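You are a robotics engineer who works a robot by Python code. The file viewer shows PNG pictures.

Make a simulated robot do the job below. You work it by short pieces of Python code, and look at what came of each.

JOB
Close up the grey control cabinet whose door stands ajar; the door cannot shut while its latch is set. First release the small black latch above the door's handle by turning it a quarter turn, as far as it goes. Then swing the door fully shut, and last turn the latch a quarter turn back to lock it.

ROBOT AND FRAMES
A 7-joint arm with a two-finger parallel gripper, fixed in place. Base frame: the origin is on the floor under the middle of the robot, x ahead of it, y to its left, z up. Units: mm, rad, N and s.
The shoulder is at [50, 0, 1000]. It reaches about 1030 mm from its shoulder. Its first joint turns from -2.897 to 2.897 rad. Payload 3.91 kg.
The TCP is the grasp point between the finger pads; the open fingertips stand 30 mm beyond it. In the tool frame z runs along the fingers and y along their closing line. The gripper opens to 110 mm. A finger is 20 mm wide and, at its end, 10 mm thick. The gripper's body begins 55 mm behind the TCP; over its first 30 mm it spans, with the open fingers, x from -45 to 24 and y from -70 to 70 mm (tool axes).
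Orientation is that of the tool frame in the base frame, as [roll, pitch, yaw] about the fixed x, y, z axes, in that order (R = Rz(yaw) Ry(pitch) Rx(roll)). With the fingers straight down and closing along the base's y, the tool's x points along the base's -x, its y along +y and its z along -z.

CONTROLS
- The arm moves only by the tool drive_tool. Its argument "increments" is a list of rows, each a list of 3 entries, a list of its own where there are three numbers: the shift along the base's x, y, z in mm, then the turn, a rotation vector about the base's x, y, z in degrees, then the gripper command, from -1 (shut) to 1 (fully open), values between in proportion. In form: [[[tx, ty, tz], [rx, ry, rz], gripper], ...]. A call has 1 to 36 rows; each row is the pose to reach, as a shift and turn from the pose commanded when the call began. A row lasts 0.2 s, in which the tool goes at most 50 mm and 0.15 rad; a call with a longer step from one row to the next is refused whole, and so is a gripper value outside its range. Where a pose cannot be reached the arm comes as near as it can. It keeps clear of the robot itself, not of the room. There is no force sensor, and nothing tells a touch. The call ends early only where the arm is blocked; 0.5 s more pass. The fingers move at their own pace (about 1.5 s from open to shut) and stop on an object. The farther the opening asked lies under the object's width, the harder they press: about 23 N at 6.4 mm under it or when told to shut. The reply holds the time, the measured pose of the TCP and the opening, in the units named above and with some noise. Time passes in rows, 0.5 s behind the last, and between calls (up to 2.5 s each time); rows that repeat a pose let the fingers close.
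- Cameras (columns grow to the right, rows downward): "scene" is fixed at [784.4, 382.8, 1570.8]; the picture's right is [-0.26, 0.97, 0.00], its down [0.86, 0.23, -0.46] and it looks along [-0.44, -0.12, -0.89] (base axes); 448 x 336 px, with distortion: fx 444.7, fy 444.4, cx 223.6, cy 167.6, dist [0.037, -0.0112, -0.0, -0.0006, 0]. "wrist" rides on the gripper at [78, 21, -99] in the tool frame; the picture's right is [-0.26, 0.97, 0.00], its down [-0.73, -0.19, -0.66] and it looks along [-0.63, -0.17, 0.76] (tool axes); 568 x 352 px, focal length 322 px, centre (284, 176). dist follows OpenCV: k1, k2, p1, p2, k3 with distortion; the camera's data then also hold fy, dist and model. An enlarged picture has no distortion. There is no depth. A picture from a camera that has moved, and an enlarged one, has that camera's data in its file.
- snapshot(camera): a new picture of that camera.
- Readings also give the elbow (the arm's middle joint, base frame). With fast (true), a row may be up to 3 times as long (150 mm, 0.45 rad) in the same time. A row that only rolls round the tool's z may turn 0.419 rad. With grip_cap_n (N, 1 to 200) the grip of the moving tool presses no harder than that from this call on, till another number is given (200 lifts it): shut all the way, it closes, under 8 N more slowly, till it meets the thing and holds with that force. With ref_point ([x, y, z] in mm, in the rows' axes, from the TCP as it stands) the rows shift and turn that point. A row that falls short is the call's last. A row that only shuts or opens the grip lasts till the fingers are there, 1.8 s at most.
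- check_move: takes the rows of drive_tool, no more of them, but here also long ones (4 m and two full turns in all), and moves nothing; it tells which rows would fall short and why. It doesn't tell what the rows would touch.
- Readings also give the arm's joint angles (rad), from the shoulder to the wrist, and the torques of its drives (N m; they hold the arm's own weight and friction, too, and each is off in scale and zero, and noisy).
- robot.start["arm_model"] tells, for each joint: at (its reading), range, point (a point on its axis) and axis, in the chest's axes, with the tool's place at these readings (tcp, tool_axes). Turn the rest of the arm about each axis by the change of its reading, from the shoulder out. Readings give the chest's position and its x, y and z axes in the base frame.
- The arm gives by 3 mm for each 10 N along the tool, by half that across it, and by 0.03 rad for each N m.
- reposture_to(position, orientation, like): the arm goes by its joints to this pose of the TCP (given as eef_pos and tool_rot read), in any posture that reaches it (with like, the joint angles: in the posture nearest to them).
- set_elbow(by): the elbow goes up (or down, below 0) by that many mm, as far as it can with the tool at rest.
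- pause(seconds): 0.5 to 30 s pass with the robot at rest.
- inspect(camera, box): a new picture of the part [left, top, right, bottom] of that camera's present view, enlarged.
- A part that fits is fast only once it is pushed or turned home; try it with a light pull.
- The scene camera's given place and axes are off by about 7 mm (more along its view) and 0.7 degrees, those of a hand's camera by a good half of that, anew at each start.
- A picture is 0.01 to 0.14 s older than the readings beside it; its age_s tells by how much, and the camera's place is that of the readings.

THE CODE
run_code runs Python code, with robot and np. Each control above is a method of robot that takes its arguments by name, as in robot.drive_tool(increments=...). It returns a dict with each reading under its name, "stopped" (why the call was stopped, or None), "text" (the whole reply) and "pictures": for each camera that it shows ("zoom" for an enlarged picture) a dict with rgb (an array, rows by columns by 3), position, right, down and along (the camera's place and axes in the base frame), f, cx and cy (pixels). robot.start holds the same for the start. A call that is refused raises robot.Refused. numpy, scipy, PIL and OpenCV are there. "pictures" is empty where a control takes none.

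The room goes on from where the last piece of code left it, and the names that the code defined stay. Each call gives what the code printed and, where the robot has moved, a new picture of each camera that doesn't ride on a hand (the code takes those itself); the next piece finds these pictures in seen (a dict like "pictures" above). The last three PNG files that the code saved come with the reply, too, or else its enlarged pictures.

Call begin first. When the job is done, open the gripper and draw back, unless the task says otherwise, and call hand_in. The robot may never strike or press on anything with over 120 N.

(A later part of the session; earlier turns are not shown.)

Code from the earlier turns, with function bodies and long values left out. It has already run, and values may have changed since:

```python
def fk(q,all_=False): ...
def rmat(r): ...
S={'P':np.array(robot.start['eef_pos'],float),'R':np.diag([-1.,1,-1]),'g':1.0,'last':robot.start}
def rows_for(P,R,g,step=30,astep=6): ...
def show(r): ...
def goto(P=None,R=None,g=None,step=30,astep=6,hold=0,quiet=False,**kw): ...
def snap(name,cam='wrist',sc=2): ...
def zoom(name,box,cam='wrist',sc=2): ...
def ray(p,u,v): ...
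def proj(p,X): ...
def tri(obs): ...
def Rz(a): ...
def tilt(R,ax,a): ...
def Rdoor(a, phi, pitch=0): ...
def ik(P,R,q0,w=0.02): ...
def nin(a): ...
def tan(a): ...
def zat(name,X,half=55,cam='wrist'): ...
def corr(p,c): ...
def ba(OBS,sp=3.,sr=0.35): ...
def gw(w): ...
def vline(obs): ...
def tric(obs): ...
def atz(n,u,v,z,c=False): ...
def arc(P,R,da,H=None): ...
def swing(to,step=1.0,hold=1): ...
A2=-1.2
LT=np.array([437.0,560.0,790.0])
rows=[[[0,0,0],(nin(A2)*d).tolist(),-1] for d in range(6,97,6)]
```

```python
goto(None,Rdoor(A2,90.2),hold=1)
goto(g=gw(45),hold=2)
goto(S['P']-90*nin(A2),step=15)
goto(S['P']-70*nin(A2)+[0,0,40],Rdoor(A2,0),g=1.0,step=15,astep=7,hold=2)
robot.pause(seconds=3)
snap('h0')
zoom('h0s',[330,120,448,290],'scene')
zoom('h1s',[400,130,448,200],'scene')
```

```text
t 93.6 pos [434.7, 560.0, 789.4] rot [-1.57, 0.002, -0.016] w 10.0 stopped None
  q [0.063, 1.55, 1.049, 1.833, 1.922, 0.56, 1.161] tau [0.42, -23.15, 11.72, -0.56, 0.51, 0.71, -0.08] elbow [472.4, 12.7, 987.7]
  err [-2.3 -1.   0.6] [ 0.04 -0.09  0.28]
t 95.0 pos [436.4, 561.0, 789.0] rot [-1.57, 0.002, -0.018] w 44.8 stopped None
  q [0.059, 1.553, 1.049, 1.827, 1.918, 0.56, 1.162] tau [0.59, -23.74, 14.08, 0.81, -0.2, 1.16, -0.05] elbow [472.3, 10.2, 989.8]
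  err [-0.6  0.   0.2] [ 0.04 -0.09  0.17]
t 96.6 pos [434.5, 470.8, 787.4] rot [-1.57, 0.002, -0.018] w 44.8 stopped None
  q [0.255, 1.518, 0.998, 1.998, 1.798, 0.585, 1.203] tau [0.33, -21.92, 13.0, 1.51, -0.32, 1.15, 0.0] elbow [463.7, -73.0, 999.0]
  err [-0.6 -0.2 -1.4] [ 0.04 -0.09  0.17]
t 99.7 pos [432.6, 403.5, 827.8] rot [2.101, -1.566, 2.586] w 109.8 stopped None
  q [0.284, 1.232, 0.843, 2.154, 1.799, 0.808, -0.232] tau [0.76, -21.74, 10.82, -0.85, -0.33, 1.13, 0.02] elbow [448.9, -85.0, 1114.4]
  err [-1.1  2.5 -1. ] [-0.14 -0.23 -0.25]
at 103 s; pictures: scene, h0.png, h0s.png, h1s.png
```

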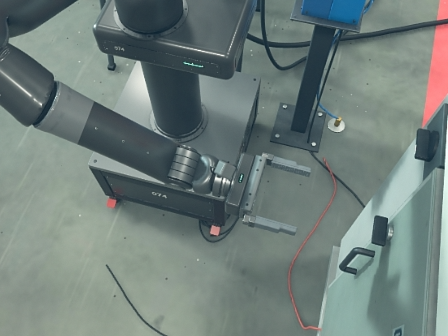

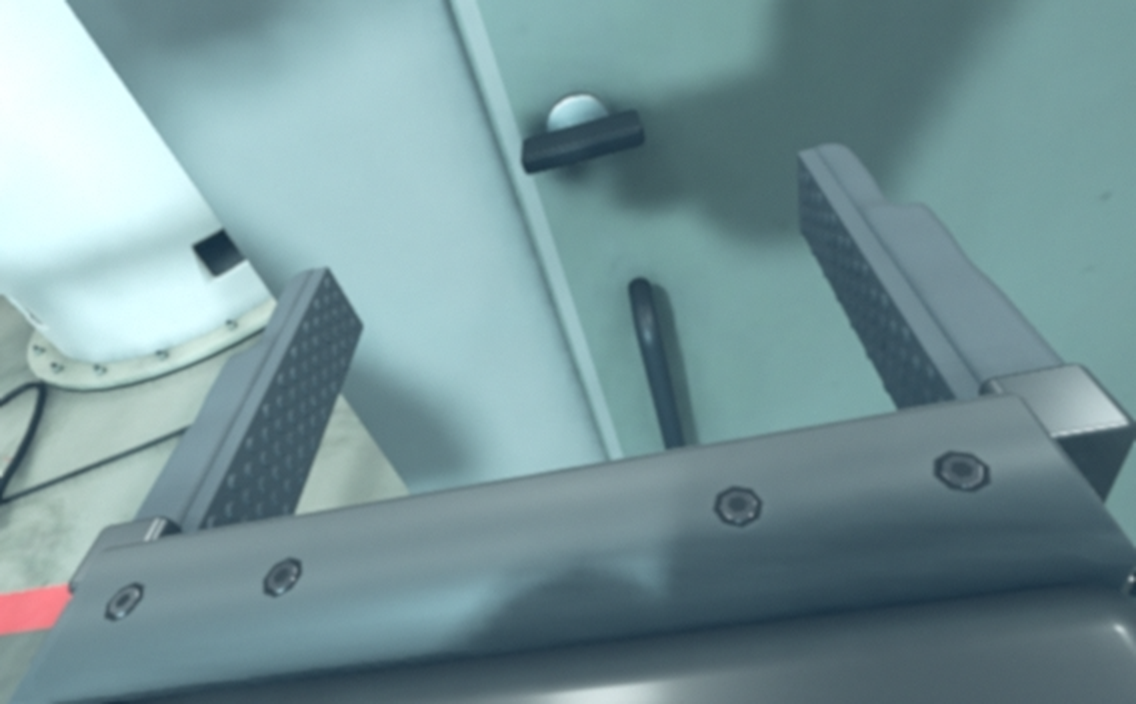

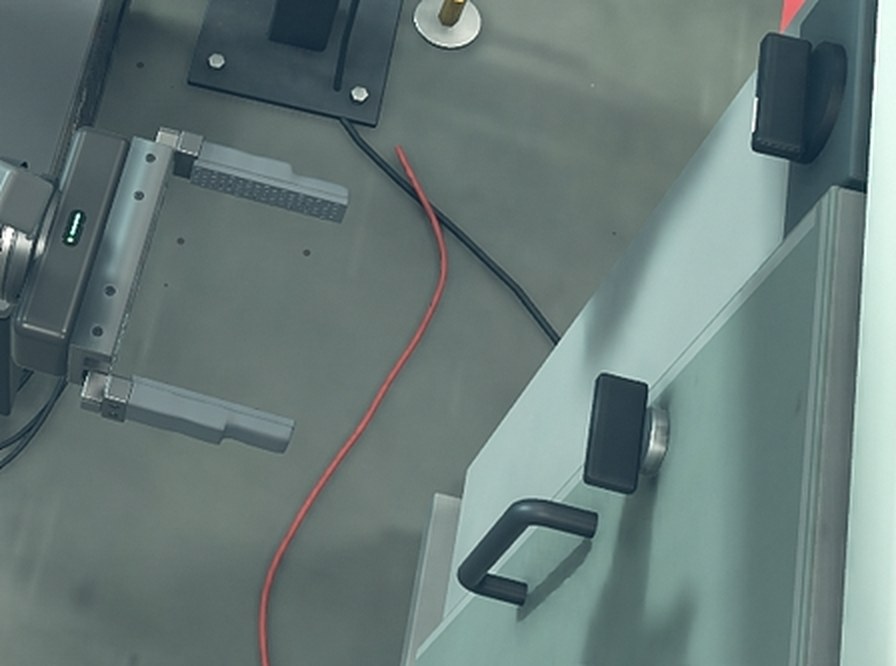

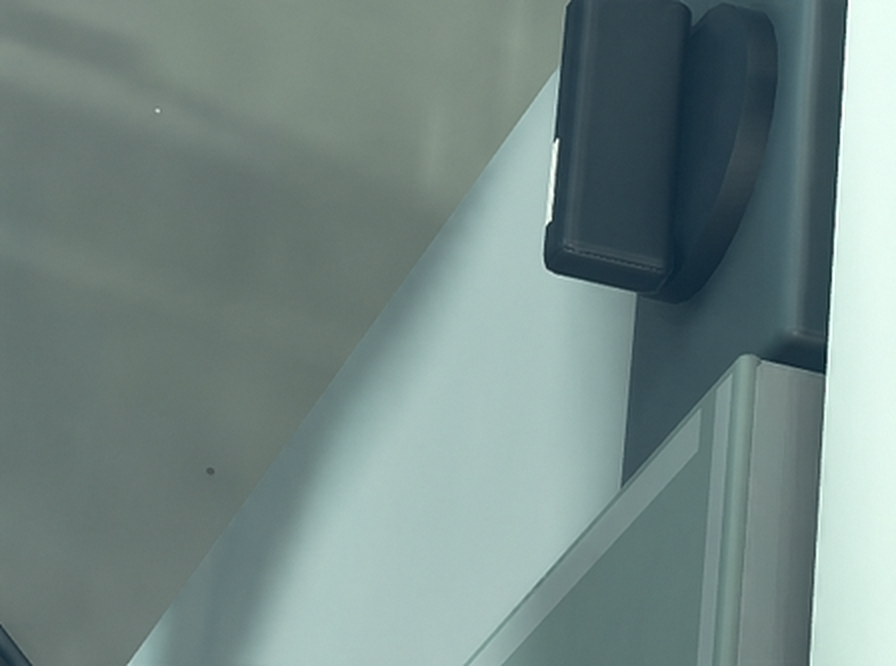

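Request:
hand_in()

```text
Handed in.
```

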